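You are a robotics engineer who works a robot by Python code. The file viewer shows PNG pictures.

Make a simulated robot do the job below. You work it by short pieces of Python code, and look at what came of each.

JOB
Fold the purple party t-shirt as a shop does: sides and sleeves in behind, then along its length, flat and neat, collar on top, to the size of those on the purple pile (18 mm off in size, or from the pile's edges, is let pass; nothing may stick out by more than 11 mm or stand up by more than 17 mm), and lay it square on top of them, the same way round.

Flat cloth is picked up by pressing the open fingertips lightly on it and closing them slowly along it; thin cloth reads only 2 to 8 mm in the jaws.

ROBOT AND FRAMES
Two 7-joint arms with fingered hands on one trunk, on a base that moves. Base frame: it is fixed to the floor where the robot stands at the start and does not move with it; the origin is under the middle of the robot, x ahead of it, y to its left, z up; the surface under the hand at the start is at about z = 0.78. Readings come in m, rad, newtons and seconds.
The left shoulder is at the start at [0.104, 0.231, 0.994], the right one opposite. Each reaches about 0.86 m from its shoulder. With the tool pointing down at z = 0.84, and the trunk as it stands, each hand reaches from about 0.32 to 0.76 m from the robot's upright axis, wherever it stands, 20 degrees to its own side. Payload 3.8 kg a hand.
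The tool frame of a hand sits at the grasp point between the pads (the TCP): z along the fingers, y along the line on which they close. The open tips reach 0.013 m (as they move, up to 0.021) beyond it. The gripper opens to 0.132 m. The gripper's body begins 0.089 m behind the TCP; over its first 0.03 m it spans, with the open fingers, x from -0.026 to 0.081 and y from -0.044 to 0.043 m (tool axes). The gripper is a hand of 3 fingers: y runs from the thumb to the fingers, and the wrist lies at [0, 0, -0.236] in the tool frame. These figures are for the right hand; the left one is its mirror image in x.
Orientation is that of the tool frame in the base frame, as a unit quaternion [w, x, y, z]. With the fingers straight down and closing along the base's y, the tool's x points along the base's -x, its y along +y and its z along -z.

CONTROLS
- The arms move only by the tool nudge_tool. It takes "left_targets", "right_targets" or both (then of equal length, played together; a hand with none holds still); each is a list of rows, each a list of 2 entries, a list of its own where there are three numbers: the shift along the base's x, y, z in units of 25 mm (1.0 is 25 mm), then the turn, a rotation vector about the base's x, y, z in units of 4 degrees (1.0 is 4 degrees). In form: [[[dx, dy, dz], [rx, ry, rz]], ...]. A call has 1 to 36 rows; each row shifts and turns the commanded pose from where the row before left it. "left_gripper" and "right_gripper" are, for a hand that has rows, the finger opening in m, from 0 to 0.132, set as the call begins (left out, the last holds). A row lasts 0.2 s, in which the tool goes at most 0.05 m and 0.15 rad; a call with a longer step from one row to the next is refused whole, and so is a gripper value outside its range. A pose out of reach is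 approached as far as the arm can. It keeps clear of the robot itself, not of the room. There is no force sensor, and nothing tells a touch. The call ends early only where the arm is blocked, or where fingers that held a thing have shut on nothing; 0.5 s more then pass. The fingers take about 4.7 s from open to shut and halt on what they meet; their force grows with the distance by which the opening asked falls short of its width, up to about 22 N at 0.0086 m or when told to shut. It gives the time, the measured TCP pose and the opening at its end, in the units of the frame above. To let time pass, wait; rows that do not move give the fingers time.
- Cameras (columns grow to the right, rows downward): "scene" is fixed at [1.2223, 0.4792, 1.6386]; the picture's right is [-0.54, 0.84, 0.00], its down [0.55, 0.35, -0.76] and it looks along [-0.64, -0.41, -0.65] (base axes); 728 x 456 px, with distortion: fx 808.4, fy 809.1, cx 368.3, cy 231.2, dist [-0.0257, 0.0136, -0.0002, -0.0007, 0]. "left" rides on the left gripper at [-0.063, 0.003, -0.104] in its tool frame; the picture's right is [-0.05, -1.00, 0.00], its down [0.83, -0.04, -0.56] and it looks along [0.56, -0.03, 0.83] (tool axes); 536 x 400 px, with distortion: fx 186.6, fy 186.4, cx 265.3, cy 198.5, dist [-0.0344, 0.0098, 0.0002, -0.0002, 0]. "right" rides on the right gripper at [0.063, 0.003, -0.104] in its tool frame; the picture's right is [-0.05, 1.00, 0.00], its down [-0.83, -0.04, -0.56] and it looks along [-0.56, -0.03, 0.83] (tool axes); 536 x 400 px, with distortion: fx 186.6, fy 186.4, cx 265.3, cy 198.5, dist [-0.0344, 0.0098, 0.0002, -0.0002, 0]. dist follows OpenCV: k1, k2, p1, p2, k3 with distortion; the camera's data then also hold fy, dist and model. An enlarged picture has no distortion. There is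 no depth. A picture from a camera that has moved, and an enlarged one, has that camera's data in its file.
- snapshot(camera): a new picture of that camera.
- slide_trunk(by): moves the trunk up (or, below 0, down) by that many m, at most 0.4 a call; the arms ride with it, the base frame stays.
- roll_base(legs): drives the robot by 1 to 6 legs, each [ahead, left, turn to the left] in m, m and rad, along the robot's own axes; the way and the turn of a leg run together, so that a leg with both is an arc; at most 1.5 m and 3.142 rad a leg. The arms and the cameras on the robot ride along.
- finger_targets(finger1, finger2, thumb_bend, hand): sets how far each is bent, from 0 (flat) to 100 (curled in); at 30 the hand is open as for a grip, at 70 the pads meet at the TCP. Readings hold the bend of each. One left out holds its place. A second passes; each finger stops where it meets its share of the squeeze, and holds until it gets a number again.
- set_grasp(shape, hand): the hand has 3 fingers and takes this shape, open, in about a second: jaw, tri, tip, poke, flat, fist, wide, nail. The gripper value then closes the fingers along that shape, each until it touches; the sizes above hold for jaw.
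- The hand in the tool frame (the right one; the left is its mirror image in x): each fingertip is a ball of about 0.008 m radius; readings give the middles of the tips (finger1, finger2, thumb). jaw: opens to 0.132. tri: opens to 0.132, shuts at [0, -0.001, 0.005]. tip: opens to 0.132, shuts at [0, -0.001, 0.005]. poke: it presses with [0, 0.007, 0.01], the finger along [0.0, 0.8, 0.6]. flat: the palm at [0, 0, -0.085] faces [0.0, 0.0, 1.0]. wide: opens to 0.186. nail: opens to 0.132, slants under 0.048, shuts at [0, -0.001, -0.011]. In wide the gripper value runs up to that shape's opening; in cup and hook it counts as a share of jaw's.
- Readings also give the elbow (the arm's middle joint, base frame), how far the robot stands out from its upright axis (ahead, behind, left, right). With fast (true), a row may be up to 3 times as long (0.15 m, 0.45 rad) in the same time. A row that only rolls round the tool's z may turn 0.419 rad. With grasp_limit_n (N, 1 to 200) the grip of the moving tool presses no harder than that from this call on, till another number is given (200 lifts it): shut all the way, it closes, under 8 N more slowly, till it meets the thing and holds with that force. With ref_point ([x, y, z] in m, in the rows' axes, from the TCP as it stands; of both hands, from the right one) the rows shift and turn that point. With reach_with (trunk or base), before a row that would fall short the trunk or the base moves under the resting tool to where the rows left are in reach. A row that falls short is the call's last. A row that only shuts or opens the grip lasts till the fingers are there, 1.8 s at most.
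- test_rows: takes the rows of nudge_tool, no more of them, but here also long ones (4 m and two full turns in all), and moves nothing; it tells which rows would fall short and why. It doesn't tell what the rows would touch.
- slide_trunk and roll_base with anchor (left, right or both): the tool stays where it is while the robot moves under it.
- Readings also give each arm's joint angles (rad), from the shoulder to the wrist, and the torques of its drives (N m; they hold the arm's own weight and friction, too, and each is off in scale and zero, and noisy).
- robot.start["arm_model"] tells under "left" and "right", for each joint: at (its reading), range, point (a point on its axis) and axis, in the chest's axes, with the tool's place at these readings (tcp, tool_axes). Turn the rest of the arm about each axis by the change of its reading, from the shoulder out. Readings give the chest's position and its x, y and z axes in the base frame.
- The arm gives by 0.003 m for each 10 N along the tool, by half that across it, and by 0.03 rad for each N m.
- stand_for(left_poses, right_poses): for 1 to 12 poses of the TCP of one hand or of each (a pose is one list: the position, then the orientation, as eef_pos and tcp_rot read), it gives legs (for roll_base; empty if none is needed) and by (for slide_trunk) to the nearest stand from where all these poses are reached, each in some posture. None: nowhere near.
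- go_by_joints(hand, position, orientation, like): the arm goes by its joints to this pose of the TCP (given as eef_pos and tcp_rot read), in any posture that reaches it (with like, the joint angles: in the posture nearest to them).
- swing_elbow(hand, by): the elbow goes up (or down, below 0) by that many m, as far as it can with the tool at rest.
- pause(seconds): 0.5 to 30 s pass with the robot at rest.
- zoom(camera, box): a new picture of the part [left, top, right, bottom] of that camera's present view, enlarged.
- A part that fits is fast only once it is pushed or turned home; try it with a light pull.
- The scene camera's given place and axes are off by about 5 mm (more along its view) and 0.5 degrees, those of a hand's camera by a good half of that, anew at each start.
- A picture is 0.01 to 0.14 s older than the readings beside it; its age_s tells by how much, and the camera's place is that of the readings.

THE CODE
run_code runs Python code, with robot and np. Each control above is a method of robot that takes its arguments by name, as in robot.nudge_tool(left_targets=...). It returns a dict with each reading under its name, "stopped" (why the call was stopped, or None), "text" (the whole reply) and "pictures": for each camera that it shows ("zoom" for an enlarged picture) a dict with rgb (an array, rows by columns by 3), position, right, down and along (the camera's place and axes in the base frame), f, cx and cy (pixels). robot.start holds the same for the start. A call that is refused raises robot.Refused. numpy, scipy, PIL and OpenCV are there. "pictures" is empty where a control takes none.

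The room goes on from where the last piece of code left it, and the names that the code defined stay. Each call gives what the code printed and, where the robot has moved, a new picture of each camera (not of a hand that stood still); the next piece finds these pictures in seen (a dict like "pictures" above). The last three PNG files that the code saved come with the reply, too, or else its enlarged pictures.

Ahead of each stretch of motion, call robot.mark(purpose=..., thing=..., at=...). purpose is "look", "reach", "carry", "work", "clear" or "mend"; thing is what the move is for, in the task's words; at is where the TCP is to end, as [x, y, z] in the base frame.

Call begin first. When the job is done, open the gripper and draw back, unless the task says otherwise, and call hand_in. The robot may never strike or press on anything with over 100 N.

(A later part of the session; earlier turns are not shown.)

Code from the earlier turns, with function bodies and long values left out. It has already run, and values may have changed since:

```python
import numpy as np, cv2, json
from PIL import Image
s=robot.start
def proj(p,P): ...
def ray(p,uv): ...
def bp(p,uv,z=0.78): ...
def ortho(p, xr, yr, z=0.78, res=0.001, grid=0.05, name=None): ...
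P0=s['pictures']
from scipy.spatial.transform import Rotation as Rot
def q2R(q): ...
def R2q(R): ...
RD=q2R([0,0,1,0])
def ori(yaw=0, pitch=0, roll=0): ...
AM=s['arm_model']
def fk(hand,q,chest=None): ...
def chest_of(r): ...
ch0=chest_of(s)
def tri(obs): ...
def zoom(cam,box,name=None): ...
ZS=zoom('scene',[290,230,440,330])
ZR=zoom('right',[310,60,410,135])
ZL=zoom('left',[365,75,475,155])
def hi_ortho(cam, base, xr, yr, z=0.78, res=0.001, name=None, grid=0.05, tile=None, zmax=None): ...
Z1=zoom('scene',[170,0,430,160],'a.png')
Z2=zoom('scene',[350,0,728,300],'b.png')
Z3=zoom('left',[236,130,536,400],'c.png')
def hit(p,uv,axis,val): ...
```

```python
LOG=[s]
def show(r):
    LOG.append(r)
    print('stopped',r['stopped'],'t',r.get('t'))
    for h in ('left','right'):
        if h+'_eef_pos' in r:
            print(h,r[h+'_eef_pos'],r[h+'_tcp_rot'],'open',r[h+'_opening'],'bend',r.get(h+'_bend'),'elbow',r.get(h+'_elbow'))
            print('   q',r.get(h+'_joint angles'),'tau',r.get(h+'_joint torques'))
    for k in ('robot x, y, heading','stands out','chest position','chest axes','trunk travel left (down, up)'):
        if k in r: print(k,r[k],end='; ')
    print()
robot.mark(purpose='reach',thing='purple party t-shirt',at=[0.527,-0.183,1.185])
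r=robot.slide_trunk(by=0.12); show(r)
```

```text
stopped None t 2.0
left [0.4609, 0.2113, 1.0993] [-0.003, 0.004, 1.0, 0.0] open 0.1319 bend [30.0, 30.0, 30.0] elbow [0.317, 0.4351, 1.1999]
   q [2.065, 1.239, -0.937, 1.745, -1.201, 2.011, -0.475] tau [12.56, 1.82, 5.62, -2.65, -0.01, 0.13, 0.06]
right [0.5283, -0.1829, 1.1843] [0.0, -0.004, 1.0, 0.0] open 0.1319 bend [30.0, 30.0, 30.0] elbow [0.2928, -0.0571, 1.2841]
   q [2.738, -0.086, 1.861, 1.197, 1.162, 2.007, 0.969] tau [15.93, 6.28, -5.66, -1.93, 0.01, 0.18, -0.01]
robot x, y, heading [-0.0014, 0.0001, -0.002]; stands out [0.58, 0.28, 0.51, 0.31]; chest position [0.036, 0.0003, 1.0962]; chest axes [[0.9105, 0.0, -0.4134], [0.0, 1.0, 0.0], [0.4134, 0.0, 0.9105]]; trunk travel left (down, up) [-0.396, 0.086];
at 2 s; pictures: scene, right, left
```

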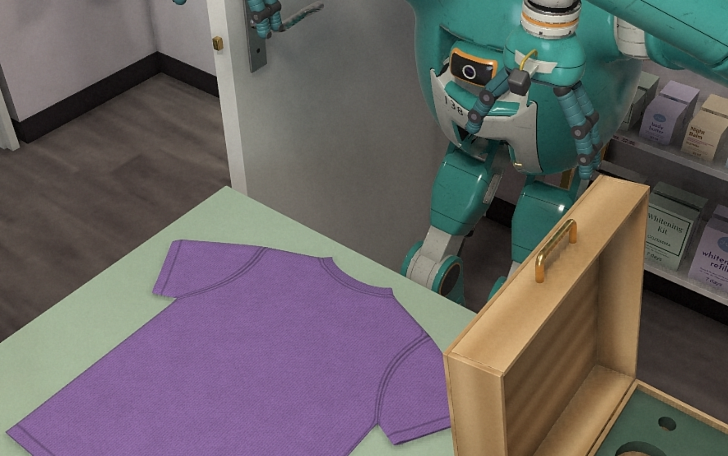

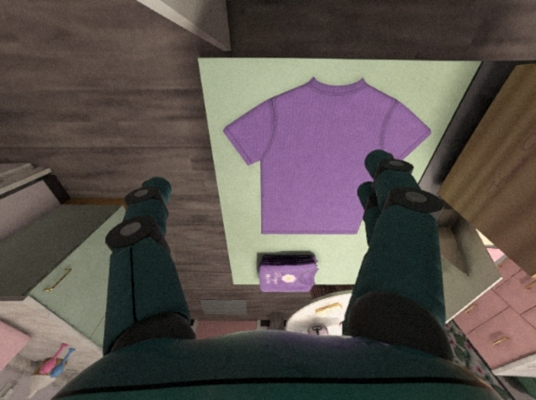

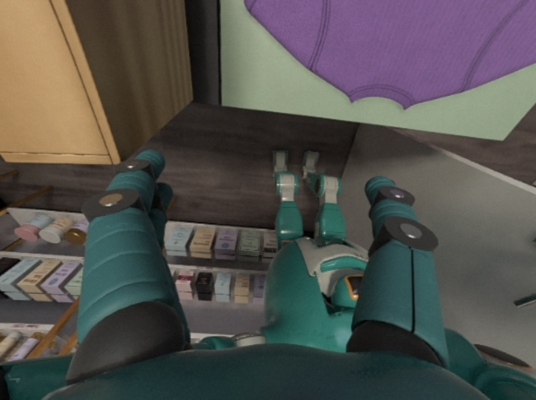

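```python
P1=dict(seen); r1=r
Z1=zoom('scene',[380,0,700,320],'a.png')
Z2=zoom('left',[255,135,405,345],'b.png')
Z3=zoom('left',[0,0,230,180],'c.png')
```

```text
at 2 s; pictures: a.png, b.png, c.png
```

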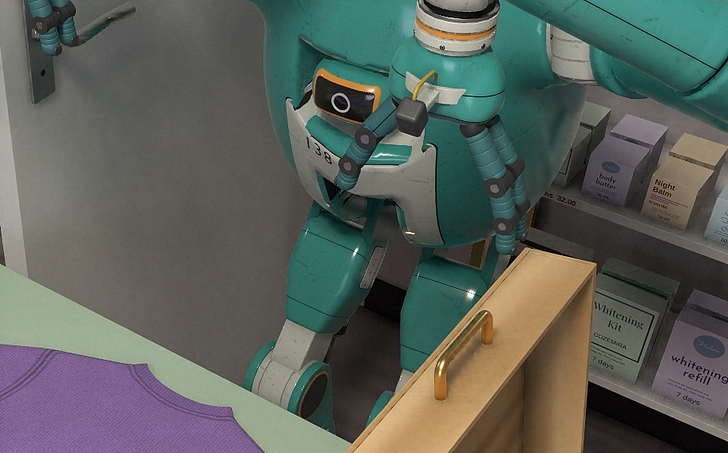

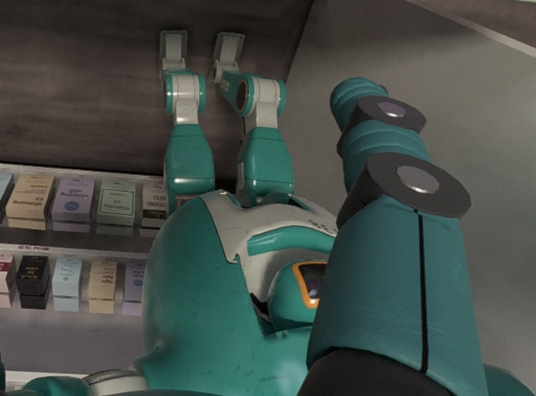

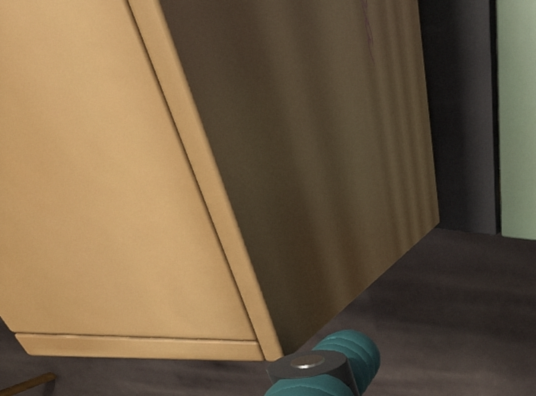

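```python
print('lid outer top near',tri([(Z1,(526,249)),(Z3,(283,358))]))
print('lid inner top near',tri([(Z1,(596,263)),(Z3,(30,354))]))
print('lid foot',tri([(P0['left'],(164,110)),(Z3,(439,222))]))
print('plate corner top L',tri([(Z1,(436,146)),(Z2,(226,262))]))
print('plate bottom L',tri([(Z1,(410,236)),(Z2,(223,192))]))
print('plate bottom L2',tri([(Z1,(440,243)),(Z2,(199,196))]))
print('138',tri([(Z1,(328,157)),(Z2,(312,224))]))
print('thigh bottom R',tri([(Z1,(305,325)),(Z2,(265,128))]))
print('knee R',tri([(Z1,(272,385)),(Z2,(266,98))]))
print('lever tip',tri([(Z1,(134,9)),(P1['left'],(515,302))]))
A=hi_ortho('right',P1['right'],(0.4,1.45),(-0.4,0.35),name='a.png')
Zp=zoom('right',[248,242,328,302],'b.png')
Zq=zoom('right',[270,270,480,390],'c.png')
```

```text
lid outer top near (array([0.4735067 , 0.30421204, 1.09413727]), [0.0007, 0.0007])
lid inner top near (array([0.47752477, 0.35950364, 1.10608745]), [0.0003, 0.0003])
lid foot (array([0.47955507, 0.34849762, 0.81387534]), [0.0001, 0.0001])
plate corner top L (array([0.07593296, 0.07820338, 0.90516514]), [0.0014, 0.0014])
plate bottom L (array([0.0785398 , 0.06044421, 0.76735777]), [0.0038, 0.0038])
plate bottom L2 (array([0.05227686, 0.09561333, 0.75319357]), [0.0012, 0.0012])
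138 (array([ 0.17392304, -0.0158811 ,  0.91089941]), [0.0002, 0.0002])
thigh bottom R (array([ 0.06759648, -0.08312869,  0.54302445]), [0.0036, 0.0036])
knee R (array([ 0.05953109, -0.13488871,  0.38625748]), [0.0022, 0.0022])
lever tip (array([ 0.17655849, -0.29070069,  1.02354304]), [0.0037, 0.0037])
at 2 s; pictures: a.png, b.png, c.png
```

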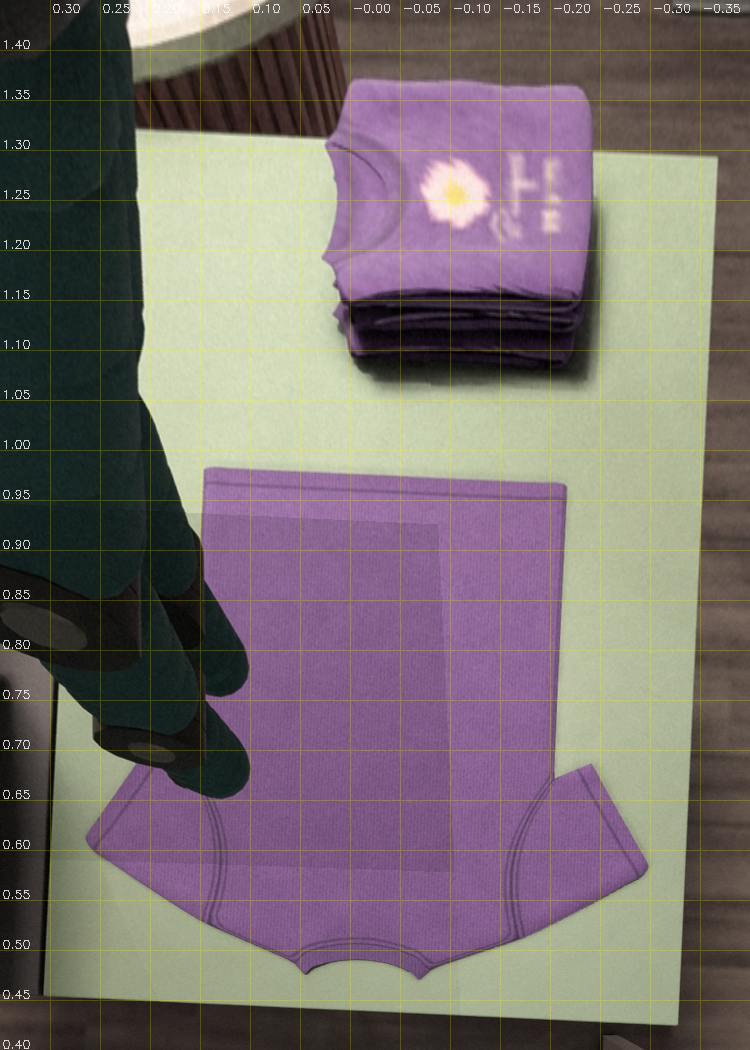

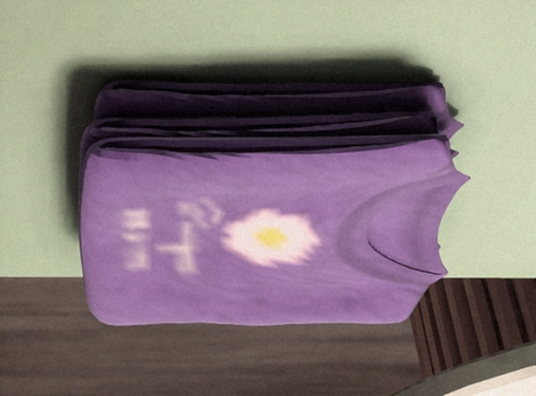

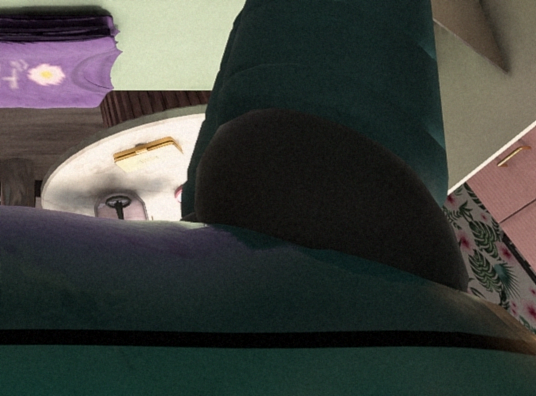

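```python
def chest_model(X,Y,H,zc):
    zs=[0.9792,1.0962]; px=np.interp(zc,[0.9,0.9792,1.0962,1.19],[0.07,0.059+0.0015,0.036+0.0014,0.017]); pit=np.interp(zc,[0.9,0.9792,1.0962,1.19],[40,33.9,24.42,16.8])
    Rz=Rot.from_euler('z',H).as_matrix()
    return np.array([X,Y,0])+Rz@np.array([px,0,zc]), Rz@Rot.from_euler('y',pit,degrees=True).as_matrix()
def jac(hand,q,ch):
    p,R,pts,ax=fk(hand,q,ch)
    return p,R,pts,np.vstack([np.cross(ax,p-pts).T,ax.T])
RNG=np.array(AM['left']['range'])
def ik(hand,q,ch,p_t,R_t,it=30,qr=None,k=0.0,W=None):
    q=np.array(q,float); W=np.ones(7) if W is None else W
    for i in range(it):
        p,R,pts,J=jac(hand,q,ch)
        e=np.r_[p_t-p,Rot.from_matrix(R_t@R.T).as_rotvec()]
        free=np.ones(7)
        for _ in range(3):
            Wi=np.diag(free/W); Ji=Wi@J.T@np.linalg.inv(J@Wi@J.T+1e-5*np.eye(6))
            dq=Ji@e
            if qr is not None: dq+=(np.diag(free)-Ji@J)@(k*(qr-q)*free)
            bad=((q+dq>RNG[:,1])&(dq>0)&(q>RNG[:,1]-1e-3))|((q+dq<RNG[:,0])&(dq<0)&(q<RNG[:,0]+1e-3))
            if not (bad&(free>0)).any(): break
            free[bad]=0
        m=np.abs(dq).max(); 
        if m>0.3: dq*=0.3/m
        q=np.clip(q+dq,RNG[:,0],RNG[:,1])
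        if qr is None and np.abs(e).max()<1e-4: break
    p,R,pts,J=jac(hand,q,ch)
    return q,np.linalg.norm(p_t-p)+0.2*Rot.from_matrix(R_t@R.T).magnitude()
for h in ('left','right'):
    q=np.array(s[h+'_joint angles']); p0,R0,_,_=fk(h,q,ch0)
    for t in np.linspace(0,1,13)[1:]:
        ch=chest_model(-0.0015,0,-0.002,0.9792+t*0.117)
        q,e=ik(h,q,ch,p0+[0,0,0.118*t],R0)
    print(h,q.round(3),e,fk(h,q,ch)[2][3].round(3)); print('  real',r1[h+'_joint angles'],r1[h+'_elbow'])
```

```text
left [ 2.534  1.338 -1.607  1.766 -1.025  1.719 -0.616] 2.3258313420969948e-08 [0.273 0.437 1.276]
  real [2.065, 1.239, -0.937, 1.745, -1.201, 2.011, -0.475] [0.317, 0.4351, 1.1999]
right [ 2.75  -0.088  1.884  1.206  1.146  1.996  0.97 ] 6.211608217165797e-08 [ 0.291 -0.057  1.286]
  real [2.738, -0.086, 1.861, 1.197, 1.162, 2.007, 0.969] [0.2928, -0.0571, 1.2841]
at 2 s; pictures: none, as the robot has not moved
```

```python
def box_sd(P,c,Rb,h):
    d=np.abs((P-c)@Rb)-h
    return np.linalg.norm(np.maximum(d,0),axis=-1)+np.minimum(d.max(-1),0)
Rl=(Rot.from_euler('z',-3.3,degrees=True)*Rot.from_euler('x',9.5,degrees=True)).as_matrix()
lid_c=np.array([0.4735,0.3042,1.094])+Rl@np.array([0.163,0.029,-0.143])
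Rt_=Rot.from_euler('z',-3.2,degrees=True).as_matrix(); Rd_=Rot.from_euler('z',-1.8,degrees=True).as_matrix()
OBS={'lid':(lid_c,Rl,np.array([0.165,0.03,0.145])),
     'lidhandle':(lid_c+Rl@np.array([0,0,0.16]),Rl,np.array([0.06,0.008,0.022])),
     'case':(np.array([0.65,0.55,0.6]),Rt_,np.array([0.17,0.19,0.235])),
     'unit':(np.array([1.1,0.55,0.7]),Rt_,np.array([0.23,0.26,0.45])),
     'door':(np.array([-0.06,-0.378,1.0]),Rd_,np.array([0.402,0.023,1.0])),
     'lever':(np.array([0.22,-0.325,1.023]),Rd_,np.array([0.072,0.042,0.013])),
     'table':(np.array([0.875,-0.035,0.76]),Rt_,np.array([0.437,0.32,0.02])),
     'pile':(np.array([1.18,-0.115,0.806]),np.eye(3),np.array([0.095,0.12,0.027]))}
def spheres(hand,q,ch):
    p,R,pts,ax=fk(hand,q,ch); S=[];r=[]
    S.append(pts[1]); r.append(0.075)
    for t in np.linspace(0.2,1,6): S.append(pts[1]+t*(pts[3]-pts[1])); r.append(0.058)
    for t in np.linspace(0.15,1,7): S.append(pts[3]+t*(pts[5]-pts[3])); r.append(0.056-0.016*t)
    for zz,rr in ((-0.185,0.04),(-0.14,0.046),(-0.105,0.046)): S.append(p+R[:,2]*zz); r.append(rr)
    S.append(p+R@np.array([0.063 if hand=='right' else -0.063,0,-0.104])); r.append(0.024)
    S.append(p+R[:,2]*-0.055); r.append(0.045)
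    return np.array(S),np.array(r)
def env_clear(S,r):
    best=(9,'')
    for k,(c,Rb,h) in OBS.items():
        d=box_sd(S,c,Rb,h)-r
        if k in('table','pile'): d=d[:-1]
        i=d.argmin()
        if d[i]<best[0]: best=(round(float(d[i]),3),k+str(i))
    return best
def body_clear(S,r,ch):
    c,C=ch; cen=c+C@np.array([0.0,0,-0.10]); L=(S[4:]-cen)@C
    a=np.array([0.195,0.195,0.30]); n=np.linalg.norm(L/a,axis=1)
    return round(float(((n-1)*np.linalg.norm(L,axis=1)/n-r[4:]).min()),3)
def arm_arm(a,b):
    return round(float((np.linalg.norm(a[0][:,None]-b[0][None],axis=-1)-a[1][:,None]-b[1][None]).min()),3)
MID=RNG.mean(1)
def swivel(hand,q,ch):
    p,R,pts,ax=fk(hand,q,ch); n=pts[5]-pts[1]; n/=np.linalg.norm(n); e=pts[3]-pts[1]; e-=n*(e@n)
    dn=np.array([0,0,-1.0]); dn-=n*(dn@n); dn/=np.linalg.norm(dn); out=np.cross(n,dn)*(1 if hand=='left' else -1)
    return np.degrees(np.arctan2(e@out,e@dn))   # 0 down, 90 outward, 180 up
def manifold(hand,ch,p,R,seed,step=0.12):
    q0,e=ik(hand,seed,ch,p,R,it=80)
    if e>1e-3: return []
    out=[q0]
    for sg in (1,-1):
        q=q0.copy(); prev=None; seq=[]
        for i in range(70):
            J=jac(hand,q,ch)[3]; n=np.linalg.svd(J)[2][-1]
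            n=n*(np.sign(n@prev) if prev is not None else sg); prev=n
            qn=q+step*n
            if (qn>RNG[:,1]+0.02).any() or (qn<RNG[:,0]-0.02).any(): break
            q,e=ik(hand,qn,ch,p,R,it=6)
            if e>1e-3: break
            seq.append(q)
        out=(out+seq) if sg==1 else (seq[::-1]+out)
    return out
SEED={'left':np.array([1.6,0.6,-0.5,1.2,-0.8,1.6,-0.5])}
ch1=chest_of(r1)
# mirror of the left posture for the right arm
pl,Rl_,ptl,_=fk('left',SEED['left'],ch1)
import itertools
best=None
for sg in itertools.product((1,-1),repeat=4):
    q=SEED['left']*np.array([1,1,sg[0],1,sg[1],sg[2],sg[3]]); p,R,pt,_=fk('right',q,ch1)
    M=np.diag([1,-1,1]); d=np.linalg.norm(p-M@pl)+np.linalg.norm(pt[3]-M@ptl[3])+np.linalg.norm(R[:,2]-M@Rl_[:,2])
    print(sg,round(d,3),end='; ')
print()
for h in ('left','right'):
    S=spheres(h,r1[h+'_joint angles'],ch1); print(h,env_clear(*S),body_clear(*S,ch1),swivel(h,r1[h+'_joint angles'],ch1))
```

```text
(1, 1, 1, 1) 0.002; (1, 1, 1, -1) 0.002; (1, 1, -1, 1) 2.472; (1, 1, -1, -1) 2.472; (1, -1, 1, 1) 1.773; (1, -1, 1, -1) 1.773; (1, -1, -1, 1) 1.722; (1, -1, -1, -1) 1.722; (-1, 1, 1, 1) 1.12; (-1, 1, 1, -1) 1.12; (-1, 1, -1, 1) 2.532; (-1, 1, -1, -1) 2.532; (-1, -1, 1, 1) 2.134; (-1, -1, 1, -1) 2.134; (-1, -1, -1, 1) 1.767; (-1, -1, -1, -1) 1.767; 
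left (0.064, 'lid18') 0.205 80.72250046688393
right (0.046, 'lever0') 0.021 -93.07264776411692
at 2 s; pictures: none, as the robot has not moved
```

```python
SEED['right']=SEED['left'].copy()
TH=np.radians(-3.2); U=np.array([np.cos(TH),np.sin(TH),0]); V=np.array([-np.sin(TH),np.cos(TH),0]); O=np.array([0.476,-0.0135,0])
def W(u,v,z): return O+u*U+v*V+np.array([0,0,z])
def survey(hand,ch,p,R,seed=None):
    m=manifold(hand,ch,p,R.as_matrix(),SEED[hand] if seed is None else seed)
    if not m: return None
    rows=[]
    for q in m:
        S=spheres(hand,q,ch); rows.append((swivel(hand,q,ch),env_clear(*S),body_clear(*S,ch),float(((q-MID)**2).sum()),q,S))
    return rows
def rep(hand,ch,p,R,tag=''):
    rows=survey(hand,ch,p,R)
    if not rows: print(tag,hand,'unreachable'); return
    nat=min(rows,key=lambda x:x[3])
    k=max(1,len(rows)//9)
    print(tag,hand,'nat sw %.0f'%nat[0],nat[1],'|',' '.join('%.0f:%.2f'%(x[0],min(x[1][0],x[2])) for x in rows[::k]+rows[-1:]))
    return nat
for X,Y,H,zc in [(0.30,-0.04,-10,1.096),(0.30,0,-25,1.096),(0.31,0,-20,1.18)]:
    ch=chest_model(X,Y,np.radians(H),zc); print('RIGHT FOLD',X,Y,H,zc)
    for tag,(pr,pl) in dict(start=(W(.135,-.25,.795),W(.465,-.155,.795)),mid=(W(.135,-.1,.91),W(.465,-.1,.85)),end=(W(.135,.055,.805),W(.465,-.04,.805))).items():
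        a=rep('right',ch,pr,ori(-3),tag); b=rep('left',ch,pl,ori(-3,10),tag)
        if a and b: print('    arm-arm',arm_arm(a[5],b[5]))
for X,Y,H,zc in [(0.30,-0.04,20,1.096),(0.30,-0.04,20,1.18),(0.28,-0.02,40,1.18)]:
    ch=chest_model(X,Y,np.radians(H),zc); print('LEFT FOLD',X,Y,H,zc)
    for tag,(pl,pr) in dict(start=(W(.135,.25,.795),W(.465,.155,.795)),mid=(W(.135,.1,.91),W(.465,.1,.85)),end=(W(.135,-.055,.805),W(.465,.04,.805))).items():
        a=rep('right',ch,pr,ori(-3,5),tag); b=rep('left',ch,pl,ori(-3,10),tag)
        if a and b: print('    arm-arm',arm_arm(a[5],b[5]))
```

```text
RIGHT FOLD 0.3 -0.04 -10 1.096
start right nat sw 76 (-0.022, 'door1') | 60:-0.02 86:-0.02 88:-0.02 88:-0.02 88:-0.02 88:-0.02 88:-0.02 88:-0.02 88:-0.02 88:-0.02 88:-0.02 88:-0.02
start left nat sw 108 (0.061, 'lid0') | 164:0.06 151:0.06 137:0.06 123:0.06 108:0.06 94:0.06 79:0.06 64:0.06 49:0.06 34:0.06 25:0.06
    arm-arm 0.196
mid right unreachable
mid left nat sw 102 (0.061, 'lid0') | 23:0.06 36:0.06 50:0.06 64:0.06 79:0.06 93:0.06 107:0.06 120:0.06 134:0.06 147:0.06 160:0.06 164:0.06
end right unreachable
end left nat sw 100 (0.056, 'lid6') | 22:0.06 36:0.06 50:0.06 63:0.06 77:0.06 91:0.06 104:0.06 117:0.06 130:0.06 143:0.06 155:0.06 162:0.06
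RIGHT FOLD 0.3 0 -25 1.096
start right nat sw 80 (-0.044, 'door3') | 60:-0.05 72:-0.05 84:-0.04 94:-0.04 105:-0.04 115:-0.03 126:-0.02 138:-0.01 150:0.01 158:0.02
start left nat sw 102 (0.05, 'lid0') | 23:0.05 37:0.05 51:0.05 65:0.05 79:0.05 92:0.05 106:0.05 120:0.05 133:0.05 146:0.05 158:0.05 162:0.05
    arm-arm 0.219
mid right unreachable
mid left nat sw 95 (0.05, 'lid0') | 160:0.05 148:0.05 136:0.05 124:0.05 112:0.05 99:0.05 87:0.05 74:0.05 61:0.05 48:0.05 35:0.05 35:0.05
end right unreachable
end left nat sw 94 (0.028, 'lid6') | 31:0.04 44:0.04 57:0.05 70:0.05 82:0.03 94:0.03 106:0.04 117:0.05 129:0.05 140:0.05 152:0.05 156:0.05
RIGHT FOLD 0.31 0 -20 1.18
start right nat sw 73 (-0.053, 'door3') | 44:-0.06 52:-0.06 60:-0.06 69:-0.06 77:-0.05 84:-0.04 91:-0.03 98:-0.03 105:-0.03 113:-0.02 120:-0.01 128:-0.01 136:0.01 137:0.01
start left nat sw 108 (0.066, 'lid0') | 28:0.06 43:0.06 58:0.06 73:0.06 88:0.06 103:0.07 117:0.07 132:0.07 146:0.07 159:0.07 163:0.07
    arm-arm 0.196
mid right unreachable
mid left nat sw 107 (0.067, 'lid0') | 23:0.06 36:0.06 50:0.06 65:0.06 79:0.06 93:0.07 107:0.07 121:0.07 134:0.07 147:0.07 159:0.07 163:0.07
end right nat sw 50 (0.046, 'door0') | 36:0.03 41:0.03 45:0.04 50:0.04 50:0.04
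end left nat sw 100 (0.061, 'lid6') | 26:0.06 40:0.06 54:0.05 68:0.05 82:0.05 96:0.06 109:0.07 123:0.07 136:0.07 148:0.07 159:0.07 162:0.07
    arm-arm 0.094
LEFT FOLD 0.3 -0.04 20 1.096
start right unreachable
start left nat sw 85 (-0.076, 'lid10') | 53:-0.06 66:-0.07 78:-0.07 88:-0.08 98:-0.07 107:-0.07 116:-0.06 126:-0.04 138:-0.03 150:-0.01 150:-0.01
mid right unreachable
mid left nat sw 91 (-0.048, 'lidhandle7') | 155:0.06 149:0.06 140:0.06 132:0.06 124:0.06 116:0.04 108:0.01 100:-0.02 91:-0.05 83:-0.07 74:-0.09 70:-0.08
end right unreachable
end left nat sw 105 (0.039, 'lid6') | 56:0.02 65:0.02 75:0.03 85:0.03 95:0.02 105:0.03 115:0.03 125:0.02 135:0.02 145:0.02 154:0.01 162:-0.01 168:-0.02 168:-0.02
LEFT FOLD 0.3 -0.04 20 1.18
start right unreachable
start left nat sw 88 (-0.072, 'lid10') | 26:0.00 39:-0.02 52:-0.04 65:-0.05 77:-0.07 88:-0.07 99:-0.08 109:-0.06 120:-0.04 132:-0.03 144:-0.02 155:-0.01 155:-0.01
mid right unreachable
mid left nat sw 94 (-0.012, 'lidhandle7') | 59:-0.08 94:-0.01 129:0.07 166:0.07 -179:0.03 -177:0.02 -175:0.02 -171:0.01 -170:0.00 -170:0.00 -170:0.00
end right unreachable
end left nat sw 101 (0.052, 'lid6') | 30:0.01 71:0.03 117:0.04 163:-0.03 -177:-0.08 -175:-0.08 -175:-0.08 -175:-0.08 -175:-0.08 -175:-0.08 -175:-0.08
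LEFT FOLD 0.28 -0.02 40 1.18
start right unreachable
start left nat sw 97 (-0.058, 'lid10') | 19:0.03 60:-0.03 102:-0.06 145:-0.01 173:0.02 173:0.02 173:0.02 173:0.02 173:0.02 173:0.02 173:0.02
mid right unreachable
mid left nat sw 107 (0.065, 'lidhandle8') | -175:-0.03 -175:-0.03 -175:-0.03 -175:-0.03 -175:-0.03 -175:-0.03 173:-0.00 150:0.04 112:0.08 73:-0.05 49:-0.01
end right unreachable
end left nat sw 121 (0.082, 'table16') | 27:-0.04 73:-0.00 121:-0.02 153:-0.07 153:-0.07 153:-0.07 153:-0.07 153:-0.07 153:-0.07 153:-0.07 153:-0.07
at 2 s; pictures: none, as the robot has not moved
```

```python
def manifold(hand,ch,p,R,seed,step=0.15):
    q0=None
    seeds=[seed]+[np.r_[b,j7] for b in ([1.6,0.6,-0.5,1.2,-0.8,1.6],[2.1,1.2,-1.0,1.7,-1.2,1.9],[2.4,0.6,-1.4,1.0,-1.2,1.7]) for j7 in (-0.5,2.0,-2.3)]
    for sd in seeds:
        q,e=ik(hand,sd,ch,p,R,it=40)
        if e<1e-3 and q[5]>-0.2: q0=q; break
    if q0 is None: return []
    out=[q0]
    for sg in (1,-1):
        q=q0.copy(); prev=None; seq=[]
        for i in range(50):
            J=jac(hand,q,ch)[3]; n=np.linalg.svd(J)[2][-1]
            n=n*(np.sign(n@prev) if prev is not None else sg); prev=n
            qn=q+step*n
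            if (qn>RNG[:,1]).any() or (qn<RNG[:,0]).any(): break
            q,e=ik(hand,qn,ch,p,R,it=6)
            if e>1e-3: break
            seq.append(q)
        out=(out+seq) if sg==1 else (seq[::-1]+out)
    return out
def rep(hand,ch,p,R,tag=''):
    rows=survey(hand,ch,p,R)
    if not rows: print(tag,hand,'unreachable'); return
    nat=min(rows,key=lambda x:x[3])
    k=max(1,len(rows)//8)
    print(tag,hand,'nat sw %.0f'%nat[0],nat[1],'j7 %.1f'%nat[4][6],'|',' '.join('%.0f:%.2f'%(x[0],min(x[1][0],x[2])) for x in rows[::k]+rows[-1:]))
    return nat
for X,Y,H,zc,yaw in [(0.31,0.0,0,1.096,0),(0.31,0.0,0,1.096,180),(0.31,0.0,0,1.18,180)]:
    ch=chest_model(X,Y,np.radians(H),zc); print('RIGHT FOLD',X,Y,H,zc,yaw)
    for tag,(pr,pl) in dict(start=(W(.135,-.25,.795),W(.465,-.155,.795)),mid=(W(.135,-.1,.91),W(.465,-.1,.85)),end=(W(.135,.055,.805),W(.465,-.04,.805))).items():
        a=rep('right',ch,pr,ori(-3+yaw),tag); b=rep('left',ch,pl,ori(-3,20,-10),tag)
        if a and b: print('    arm-arm',arm_arm(a[5],b[5]))
for X,Y,H,zc in [(0.30,-0.08,20,1.096),(0.30,-0.08,25,1.18)]:
    ch=chest_model(X,Y,np.radians(H),zc); print('LEFT FOLD',X,Y,H,zc)
    for tag,(pl,pr) in dict(start=(W(.135,.25,.795),W(.465,.155,.795)),mid=(W(.135,.1,.91),W(.465,.1,.85)),end=(W(.135,-.055,.805),W(.465,.04,.805))).items():
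        a=rep('right',ch,pr,ori(177,5),tag); b=rep('left',ch,pl,ori(-3,10),tag)
        if a and b: print('    arm-arm',arm_arm(a[5],b[5]))
```

```text
RIGHT FOLD 0.31 0.0 0 1.096 0
start right unreachable
start left nat sw 109 (0.029, 'lid0') j7 -0.5 | 25:0.02 44:0.03 64:0.03 83:0.03 103:0.03 121:0.03 139:0.03 156:0.02 167:0.01
mid right nat sw 67 (0.05, 'lever0') j7 -2.7 | 67:0.04 67:0.04
mid left nat sw 109 (0.03, 'lid0') j7 -0.3 | 172:0.03 159:0.03 143:0.03 127:0.03 109:0.03 90:0.03 71:0.03 52:0.03 34:0.03 27:0.03
    arm-arm 0.137
end right nat sw 102 (0.058, 'lever0') j7 -2.6 | 62:0.05 73:0.05 85:0.05 96:0.05 108:0.05 119:0.05 130:0.05 142:0.05 152:0.05 161:0.05 164:0.04
end left nat sw 99 (0.015, 'lid2') j7 -0.3 | 166:0.03 154:0.03 140:0.03 123:0.02 105:0.02 87:0.01 69:0.02 50:0.02 31:0.03 25:0.03
    arm-arm 0.09
RIGHT FOLD 0.31 0.0 0 1.096 180
start right unreachable
start left nat sw 109 (0.029, 'lid0') j7 -0.5 | 25:0.02 44:0.03 64:0.03 83:0.03 103:0.03 121:0.03 139:0.03 156:0.02 167:0.01
mid right nat sw 67 (0.05, 'lever0') j7 0.4 | 67:0.05 67:0.05
mid left nat sw 109 (0.03, 'lid0') j7 -0.3 | 172:0.03 159:0.03 143:0.03 127:0.03 109:0.03 90:0.03 71:0.03 52:0.03 34:0.03 27:0.03
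    arm-arm 0.118
end right nat sw 93 (0.056, 'lever0') j7 0.5 | 59:0.05 76:0.05 93:0.06 110:0.06 127:0.06 144:0.06 159:0.05 168:0.03 174:0.02 177:0.01
end left nat sw 99 (0.015, 'lid2') j7 -0.3 | 166:0.03 154:0.03 140:0.03 123:0.02 105:0.02 87:0.01 69:0.02 50:0.02 31:0.03 25:0.03
    arm-arm 0.09
RIGHT FOLD 0.31 0.0 0 1.18 180
start right nat sw 95 (0.008, 'door2') j7 -0.3 | 51:-0.03 68:-0.01 83:-0.00 95:0.01 104:0.02 112:0.03 120:0.04 129:0.05 141:0.06 141:0.06
start left unreachable
mid right nat sw 86 (0.059, 'door0') j7 0.3 | 163:0.06 151:0.06 140:0.06 130:0.06 121:0.06 112:0.06 103:0.06 95:0.06 86:0.06 76:0.06 66:0.06 66:0.06
mid left nat sw 108 (0.073, 'lid1') j7 -0.5 | 164:0.04 149:0.05 132:0.06 114:0.06 95:0.07 75:0.06 56:0.05 36:0.04 23:0.03
    arm-arm 0.111
end right nat sw 91 (0.06, 'door0') j7 0.4 | 45:0.06 74:0.06 103:0.06 134:0.06 162:0.04 174:0.01 179:-0.01 -177:-0.02 -171:-0.04 -169:-0.04
end left nat sw 105 (0.053, 'lid4') j7 -0.4 | 164:0.06 151:0.07 135:0.07 117:0.06 99:0.05 79:0.04 60:0.03 40:0.04 27:0.04
    arm-arm 0.068
LEFT FOLD 0.3 -0.08 20 1.096
start right nat sw 101 (0.074, 'table16') j7 -0.5 | 22:0.07 40:0.07 58:0.07 77:0.07 95:0.07 113:0.07 131:0.07 148:0.07 160:0.07
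start left nat sw 87 (-0.066, 'lid10') j7 -0.6 | 54:-0.05 64:-0.05 74:-0.06 83:-0.06 91:-0.07 98:-0.07 105:-0.07 111:-0.06 119:-0.05 126:-0.04 135:-0.02 145:-0.01 145:-0.01
    arm-arm 0.221
mid right nat sw 99 (0.076, 'door0') j7 -0.4 | 19:0.07 36:0.07 53:0.07 71:0.07 88:0.08 105:0.08 122:0.08 138:0.08 154:0.07 159:0.07
mid left nat sw 91 (-0.034, 'lid5') j7 -0.1 | 153:0.07 143:0.07 134:0.07 124:0.07 115:0.04 105:0.01 96:-0.02 86:-0.05 76:-0.09 70:-0.07
    arm-arm 0.177
end right nat sw 98 (0.076, 'door0') j7 -0.3 | 20:0.07 37:0.07 54:0.07 70:0.07 87:0.07 103:0.08 118:0.08 134:0.08 149:0.08 159:0.07
end left nat sw 101 (0.031, 'lid6') j7 0.3 | 59:0.02 71:0.02 83:0.02 95:0.02 107:0.02 119:0.02 132:0.02 144:0.02 156:0.01 167:-0.00 167:-0.00
    arm-arm 0.103
LEFT FOLD 0.3 -0.08 25 1.18
start right unreachable
start left nat sw 90 (-0.059, 'lid10') j7 -0.7 | 22:0.03 38:0.00 55:-0.02 71:-0.04 85:-0.06 99:-0.06 112:-0.05 127:-0.03 142:-0.01 152:-0.00
mid right nat sw 105 (0.078, 'door0') j7 -0.4 | 24:0.07 41:0.07 59:0.08 77:0.08 94:0.08 111:0.08 128:0.08 144:0.08 159:0.08 159:0.08
mid left nat sw 90 (-0.001, 'lid6') j7 -0.2 | 57:-0.06 85:-0.03 111:0.06 138:0.09 167:0.07 179:0.04 -179:0.04 -177:0.03 -175:0.03 -175:0.03
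    arm-arm 0.18
end right nat sw 104 (0.078, 'door0') j7 -0.4 | 24:0.07 42:0.07 59:0.07 76:0.08 93:0.08 109:0.08 125:0.08 141:0.08 155:0.08 160:0.08
end left nat sw 98 (0.043, 'lid6') j7 0.1 | 32:0.03 55:0.04 79:0.02 105:0.04 131:0.04 157:-0.01 177:-0.05 -177:-0.07 -175:-0.08 -173:-0.08 -172:-0.08
    arm-arm 0.127
at 2 s; pictures: none, as the robot has not moved
```

```python
CMD={h:(np.array(r1[h+'_eef_pos'],float),q2R(r1[h+'_tcp_rot'])) for h in ('left','right')}
def last(): return LOG[-1]
def meas(h,r=None):
    r=r or last(); return np.array(r[h+'_eef_pos'],float),q2R(r[h+'_tcp_rot'])
def sync(h=None):
    for k in ([h] if h else ('left','right')): CMD[k]=meas(k)
def interp(a,b,n,ease=True):
    out=[]; rv=(b[1]*a[1].inv()).as_rotvec()
    for i in range(1,n+1):
        t=i/n; t=(0.5*t+0.5*(3*t*t-2*t**3)) if ease else t
        out.append((a[0]+t*(np.asarray(b[0])-a[0]),Rot.from_rotvec(rv*t)*a[1]))
    return out
def to_rows(start,poses):
    rows=[]; p,R=start
    for p2,R2 in poses:
        rows.append([[float(x) for x in (np.asarray(p2)-p)/0.025],[float(x) for x in np.degrees((R2*R.inv()).as_rotvec())/4]]); p,R=np.asarray(p2),R2
    return rows
def play(left=None,right=None,lg=None,rg=None,test=False,quiet=False,**kw):
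    a={}
    if left: a['left_targets']=to_rows(CMD['left'],left)
    if right: a['right_targets']=to_rows(CMD['right'],right)
    if test: 
        t=robot.test_rows(**a); print(t['text']); return t
    if lg is not None: a['left_gripper']=float(lg)
    if rg is not None: a['right_gripper']=float(rg)
    r=robot.nudge_tool(**a,**kw)
    if left: CMD['left']=(np.asarray(left[-1][0],float),left[-1][1])
    if right: CMD['right']=(np.asarray(right[-1][0],float),right[-1][1])
    if quiet: LOG.append(r)
    else: show(r)
    if r['stopped']: print('STOPPED',r['text'])
    return r
def state(r=None):
    r=r or last(); ch=chest_of(r); Ss={}
    for h in ('left','right'):
        q=r[h+'_joint angles']; S=spheres(h,q,ch); Ss[h]=S
        p,R=meas(h,r)
        print(h,'sw %.0f'%swivel(h,q,ch),env_clear(*S),'body',body_clear(*S,ch),'err mm',((p-CMD[h][0])*1000).round(1),'deg',np.degrees((R*CMD[h][1].inv()).as_rotvec()).round(1))
    print('arm-arm',arm_arm(Ss['left'],Ss['right']))
def sim(hand,q,ch,poses,qr=None,k=0.0,it=8):
    out=[]
    for p,R in poses:
        q,e=ik(hand,q,ch,np.asarray(p),R.as_matrix(),it=it,qr=qr,k=k); out.append((q,e))
    return out
tgt=(np.array([0.60,0.04,1.06]),ori(-3,25))
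path=interp(CMD['left'],tgt,8)
play(left=path,test=True)
for k in (0,0.05):
    o=sim('left',r1['left_joint angles'],ch1,path,qr=MID if k else None,k=k)
    print(k,[(round(swivel('left',q,ch1)),env_clear(*spheres('left',q,ch1))[0]) for q,e in o],o[-1][0].round(2),arm_arm(spheres('left',o[-1][0],ch1),spheres('right',r1['right_joint angles'],ch1)))
robot.mark(purpose='reach',thing='hem corner of the purple t-shirt',at=[0.60,0.04,1.06])
r=play(left=path,lg=0.05); state(); print(r['left_fingertips'])
```

```text
every row is in reach
left fingertips at the last pose, as now bent (base frame): [[0.616, 0.114, 1.064], [0.594, 0.115, 1.054], [0.598, -0.035, 1.057]]
0 [(81, 0.074), (82, 0.09), (83, 0.1), (84, 0.088), (85, 0.079), (86, 0.073), (87, 0.069), (88, 0.066)] [ 2.13  0.78 -1.11  1.52 -1.77  1.69 -0.44] 0.107
0.05 [(80, 0.074), (80, 0.09), (82, 0.097), (84, 0.089), (87, 0.086), (90, 0.085), (92, 0.086), (94, 0.088)] [ 2.22  0.81 -1.24  1.53 -1.68  1.6  -0.42] 0.107
stopped None t 4.0
left [0.6002, 0.0404, 1.0612] [0.221, 0.024, 0.975, 0.007] open 0.0445 bend [57.0, 57.0, 56.0] elbow [0.3769, 0.307, 1.2171]
   q [2.238, 0.82, -1.278, 1.529, -1.67, 1.583, -0.415] tau [14.78, 2.66, 6.28, -2.28, -0.41, -0.33, 0.08]
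right [0.5273, -0.1829, 1.1851] [0.001, -0.004, 1.0, 0.0] open 0.1319 bend [30.0, 30.0, 30.0] elbow [0.2929, -0.0571, 1.2851]
   q [2.74, -0.087, 1.861, 1.199, 1.161, 2.007, 0.967] tau [15.76, 6.06, -4.51, -1.15, 0.06, 0.13, -0.05]
robot x, y, heading [-0.0015, 0.0001, -0.002]; stands out [0.63, 0.28, 0.37, 0.31]; chest position [0.0352, -0.0, 1.0962]; chest axes [[0.9107, 0.0001, -0.413], [0.0, 1.0, 0.0], [0.413, 0.0, 0.9107]]; trunk travel left (down, up) [-0.396, 0.086]; 
left sw 96 (0.095, 'lid6') body 0.161 err mm [0.2 0.4 1.2] deg [ 0.1 -0.5  0.2]
right sw -93 (0.046, 'lever0') body 0.021 err mm [-1.   0.   0.8] deg [ 0.  -0.1  0. ]
arm-arm 0.106
[[-0.0109, 0.029, 0.0051], [0.0125, 0.0287, 0.0047], [-0.0001, -0.0315, 0.0035]]
at 4 s; pictures: scene, left
```

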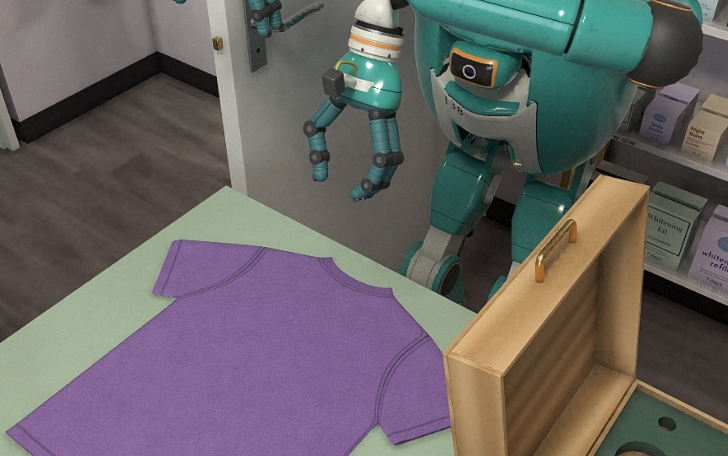

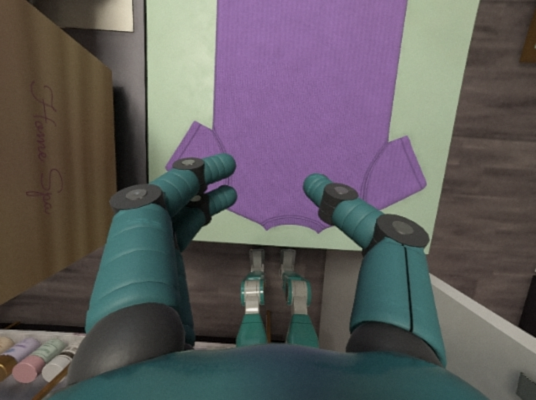

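```python
r2=r; P2=dict(seen); ch2=chest_of(r2)
SP=RNG[:,1]-RNG[:,0]
costs={'sq':lambda q:((q-MID)**2).sum(),'norm':lambda q:(((q-MID)/SP)**2).sum(),'norm1':lambda q:((q-MID)**2/SP).sum(),'q4':lambda q:(((q-MID)/SP)**4).sum()}
for rr,ch in ((s,ch0),(r1,ch1),(r2,ch2)):
    q=np.array(rr['left_joint angles']); q=np.clip(q,RNG[:,0],RNG[:,1]); p,R,_,_=fk('left',q,ch); m=manifold('left',ch,p,R,q,step=0.04)
    print('real %.0f'%swivel('left',q,ch),'range %.0f %.0f'%(swivel('left',m[0],ch),swivel('left',m[-1],ch)),{k:round(swivel('left',min(m,key=f),ch)) for k,f in costs.items()})
A=hi_ortho('left',P2['left'],(0.4,1.05),(-0.4,0.35),z=0.783,name='a.png',tile=(180,130))
B=hi_ortho('scene',P2['scene'],(0.4,1.05),(-0.4,0.35),z=0.783,name='b.png',tile=(240,150))
Zf=zoom('scene',[290,90,420,215])
im=Zf['rgb'].copy(); p,R=meas('left')
for t in r2['left_fingertips']:
    c=p+R.apply(t); uv=proj(Zf,c); rad=0.008*Zf['f']/((c-Zf['position'])@Zf['along']); cv2.circle(im,tuple(int(v) for v in uv),int(rad),(255,0,0),1)
Image.fromarray(im).save('c.png')
```

```text
real 98 range 108 81 {'sq': 81, 'norm': 81, 'norm1': 81, 'q4': 88}
real 81 range 123 81 {'sq': 81, 'norm': 81, 'norm1': 81, 'q4': 94}
real 96 range 62 160 {'sq': 96, 'norm': 98, 'norm1': 96, 'q4': 103}
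at 4 s; pictures: a.png, b.png, c.png
```

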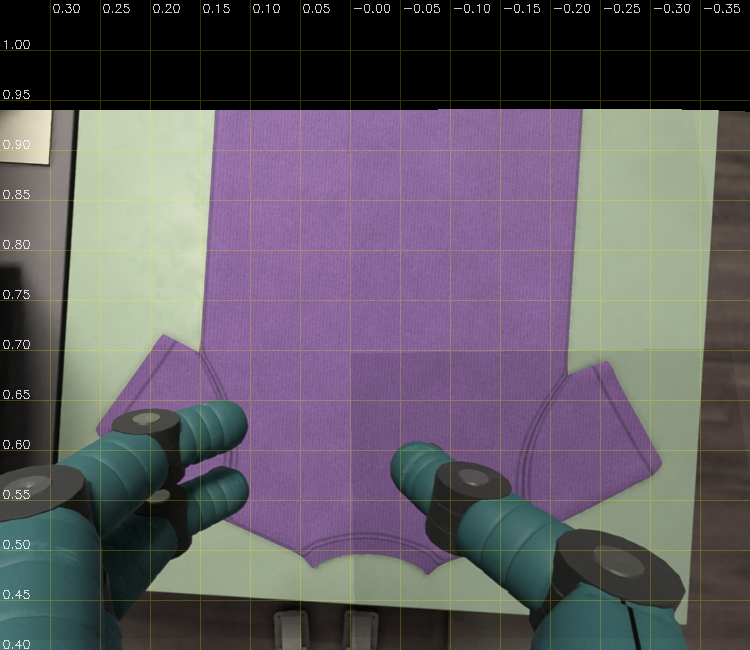

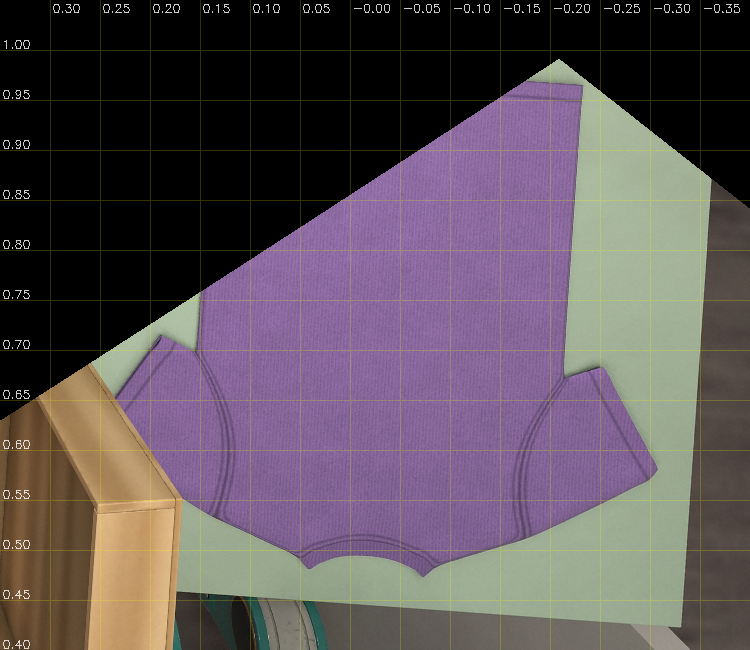

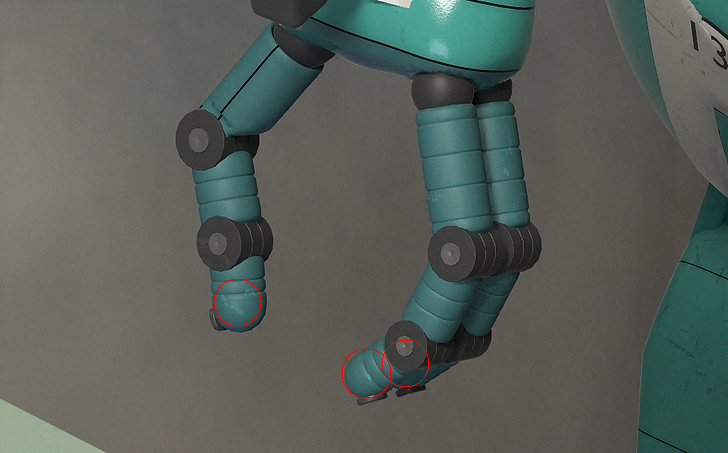

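```python
import time
def bfk(hand,Q):
    m=AM[hand]; N=len(Q); R=np.tile(np.eye(3),(N,1,1)); t=np.zeros((N,3)); pts=np.zeros((N,7,3)); ax=np.zeros((N,7,3))
    for i in range(7):
        a=np.array(m['axis'][i]); a/=np.linalg.norm(a); p=np.array(m['point'][i]); K=np.array([[0,-a[2],a[1]],[a[2],0,-a[0]],[-a[1],a[0],0]])
        pts[:,i]=R@p+t; ax[:,i]=R@a; d=Q[:,i]-m['at'][i]
        Ri=np.eye(3)+np.sin(d)[:,None,None]*K+(1-np.cos(d))[:,None,None]*(K@K)
        t=np.einsum('nij,nj->ni',R,p-Ri@p)+t; R=R@Ri
    T=np.array(m['tool_axes']).T; u_,_,v_=np.linalg.svd(T)
    return R@np.array(m['tcp'])+t,R@(u_@v_),pts,ax
def bik(hand,Q,c,C,P,Rm,it=25,k=0.35):
    Pt=np.einsum('nji,nj->ni',C,P-c); Rt=np.transpose(C,(0,2,1))@Rm; Q=Q.copy(); I7=np.eye(7)
    for i in range(it+4):
        p,R,pts,ax=bfk(hand,Q); J=np.concatenate([np.cross(ax,p[:,None]-pts),ax],2).transpose(0,2,1)
        e=np.concatenate([Pt-p,Rot.from_matrix(Rt@R.transpose(0,2,1)).as_rotvec()],1); free=np.ones_like(Q); kk=k if i<it else 0
        for _ in range(2):
            Jf=J*free[:,None,:]; Ji=Jf.transpose(0,2,1)@np.linalg.inv(Jf@Jf.transpose(0,2,1)+2e-5*np.eye(6))
            g=kk*(MID-Q)*free; dq=np.einsum('nij,nj->ni',Ji,e-np.einsum('nij,nj->ni',Jf,g))+g
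            bad=((dq>0)&(Q>RNG[:,1]-1e-3))|((dq<0)&(Q<RNG[:,0]+1e-3)); 
            if _==0: free=free*(~bad)
        dq*=np.minimum(1,0.35/(np.abs(dq).max(1)+1e-9))[:,None]; Q=np.clip(Q+dq,RNG[:,0],RNG[:,1]); Q[:,3]=np.maximum(Q[:,3],0.25)
    p,R,pts,ax=bfk(hand,Q); err=np.linalg.norm(Pt-p,axis=1)+0.2*Rot.from_matrix(Rt@R.transpose(0,2,1)).magnitude()
    S=[pts[:,1]]+[pts[:,1]+t*(pts[:,3]-pts[:,1]) for t in np.linspace(0.2,1,6)]+[pts[:,3]+t*(pts[:,5]-pts[:,3]) for t in np.linspace(0.15,1,7)]
    S+=[p+R[:,:,2]*zz for zz in (-0.185,-0.14,-0.105)]+[p+R@np.array([0.063 if hand=='right' else -0.063,0,-0.104]),p+R[:,:,2]*-0.055]
    S=np.einsum('nij,nkj->nki',C,np.stack(S,1))+c[:,None]
    return Q,err,S
RAD=spheres('left',SEED['left'],ch1)[1]
def bchest(X,Y,H,zc):
    px=np.interp(zc,[0.9,0.9792,1.0962,1.19],[0.07,0.0605,0.0374,0.017]); pit=np.interp(zc,[0.9,0.9792,1.0962,1.19],[40,33.9,24.42,16.8])
    Hr=np.radians(H); c=np.stack([X+px*np.cos(Hr),Y+px*np.sin(Hr),zc],1)
    return c,Rot.from_euler('ZY',np.stack([H,pit],1),degrees=True).as_matrix()
def benv(S,c,C):
    out=[]
    for k,(cc,Rb,h) in OBS.items():
        d=box_sd(S,cc,Rb,h)-RAD
        if k in('table','pile'): d=d[:,:-1]
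        out.append(d.min(1))
    cen=c+C@np.array([0,0,-0.10]); L=np.einsum('nki,nij->nkj',S[:,4:]-cen[:,None],C); n=np.linalg.norm(L/np.array([0.195,0.195,0.30]),axis=2)
    out.append(((n-1)*np.linalg.norm(L,axis=2)/n-RAD[4:]).min(1))
    return np.stack(out,1)
NAMES=list(OBS)+['body','armarm']
def bori(yaw,tau,phi):
    # yaw of closing line, tau: lean about the closing line (fingers forward), phi: lean within the closing plane (fingers toward +y)
    return Rot.from_euler('ZXY',np.stack([yaw,phi,-tau],1),degrees=True).as_matrix()
def ori2(hand,yaw=0,tau=0,phi=0):
    return Rot.from_euler('ZXY',[yaw,phi,-tau],degrees=True)*(RD if hand=='left' else Rot.from_euler('z',180,degrees=True)*RD)
RB={h:ori2(h).as_matrix() for h in ('left','right')}
def evalseq(base,seqs):
    c,C=bchest(*base); N=len(c); res=[]; errs=[]; Qs={h:np.tile([2.0,0.8,-1.0,1.4,-1.3,1.6,-0.3],(N,1)) for h in ('left','right')}; QQ=[]
    for i in range(len(seqs['left'])):
        Ss={}; cl=[]; er=0
        for h in ('left','right'):
            P,Rm=seqs[h][i]; Qs[h],e,S=bik(h,Qs[h],c,C,P,Rm,it=22 if i==0 else 12); Ss[h]=S; cl.append(benv(S,c,C)); er=er+e
        aa=(np.linalg.norm(Ss['left'][:,:,None]-Ss['right'][:,None],axis=-1)-RAD[:,None]-RAD[None]).min((1,2))
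        res.append(np.concatenate([np.minimum(*cl),aa[:,None]],1)); errs.append(er); QQ.append({h:Qs[h].copy() for h in Qs})
    return np.stack(res,1),np.stack(errs,1),QQ
def cem(f,lo,hi,N=160,G=14,seed=0):
    rg=np.random.default_rng(seed); lo=np.array(lo,float); hi=np.array(hi,float); X=lo+(hi-lo)*rg.random((N*2,len(lo))); best=None
    for g in range(G):
        v=f(X); i=np.argsort(-v)[:N//7]; E=X[i]
        if best is None or v[i[0]]>best[0]: best=(v[i[0]],X[i[0]].copy())
        X=np.clip(E.mean(0)+(E.std(0)*1.15+0.01*(hi-lo))*rg.standard_normal((N,len(lo))),lo,hi); X[0]=best[1]
    return best
def foldcase(side,sleeve_hand,shift=0.0):
    hem_hand='left' if sleeve_hand=='right' else 'right'
    def build(x):
        N=len(x); seqs={}
        for h,u,v0,o in ((sleeve_hand,0.135,0.25,4),(hem_hand,0.465,0.155,9)):
            L=[]
            for t in (0,0.25,0.5,1.0):
                r_=v0-0.0975; a=np.pi*t; P=np.tile(W(u,shift+side*(0.0975+r_*np.cos(a)),0.795+0.75*r_*np.sin(a)+0.01*t),(N,1)); w=min(1,t*2.5)
                L.append((P,bori(-3+x[:,o]*(1-w),x[:,o+1]*(1-w)+x[:,o+3]*w,x[:,o+2]*(1-w)+x[:,o+4]*w)@RB[h]))
            seqs[h]=L
        return seqs
    def f(x,full=False):
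        cl,er,QQ=evalseq((x[:,0],x[:,1],x[:,2],x[:,3]),build(x))
        if full: return cl,er,QQ
        xmax=0.443+0.056*x[:,1]-0.125
        pen=np.maximum(0,x[:,0]-xmax)*3+er.max(1)*4+(np.abs(x[:,5])+np.abs(x[:,10]))*0.0004+(np.abs(x[:,4])+np.abs(x[:,9]))*0.0003+(np.abs(x[:,6])+np.abs(x[:,11]))*0.001+np.abs(x[:,[7,8,12,13]]).sum(1)*0.00005
        return np.minimum(cl.min((1,2)),0.05)-pen
    lo=[0.15,-0.08,-35,1.08]+[-35,-28,-6,-30,-40]*2; hi=[0.33,0.08,50,1.175]+[35,28,6,40,40]*2
    b=cem(f,lo,hi); cl,er,QQ=f(b[1][None],True)
    print(side,sleeve_hand,'score %.3f'%b[0],'base',b[1][:4].round(3),'sleeve',b[1][4:9].round(),'hem',b[1][9:].round(),'err',er.max().round(4),[(NAMES[c_.argmin()],c_.min().round(3)) for c_ in cl[0]])
t0=time.time()
foldcase(-1,'right'); print(time.time()-t0)
foldcase(1,'right'); foldcase(1,'left')
```

```text
-1 right score 0.007 base [ 0.315 -0.014 -4.063  1.088] sleeve [-3. -9. -4. -4.  1.] hem [-7. 12.  0. 22.  1.] err 0.0 [('lever', np.float64(0.025)), ('lever', np.float64(0.027)), ('lid', np.float64(0.03)), ('lid', np.float64(0.029))]
2.631617546081543
1 right score -0.017 base [ 0.273  0.015 -2.046  1.173] sleeve [-0. 10.  1. -1. 27.] hem [ 6.  6.  1. 26. 17.] err 0.0 [('armarm', np.float64(-0.003)), ('lidhandle', np.float64(-0.0)), ('lidhandle', np.float64(0.034)), ('door', np.float64(0.015))]
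1 left score 0.002 base [ 0.16  -0.079 50.     1.099] sleeve [ 34.  28.   4.  40. -18.] hem [ 8.  6. -1. 15. 14.] err 0.0 [('lid', np.float64(0.042)), ('lid', np.float64(0.038)), ('lid', np.float64(0.067)), ('body', np.float64(0.039))]
at 4 s; pictures: none, as the robot has not moved
```

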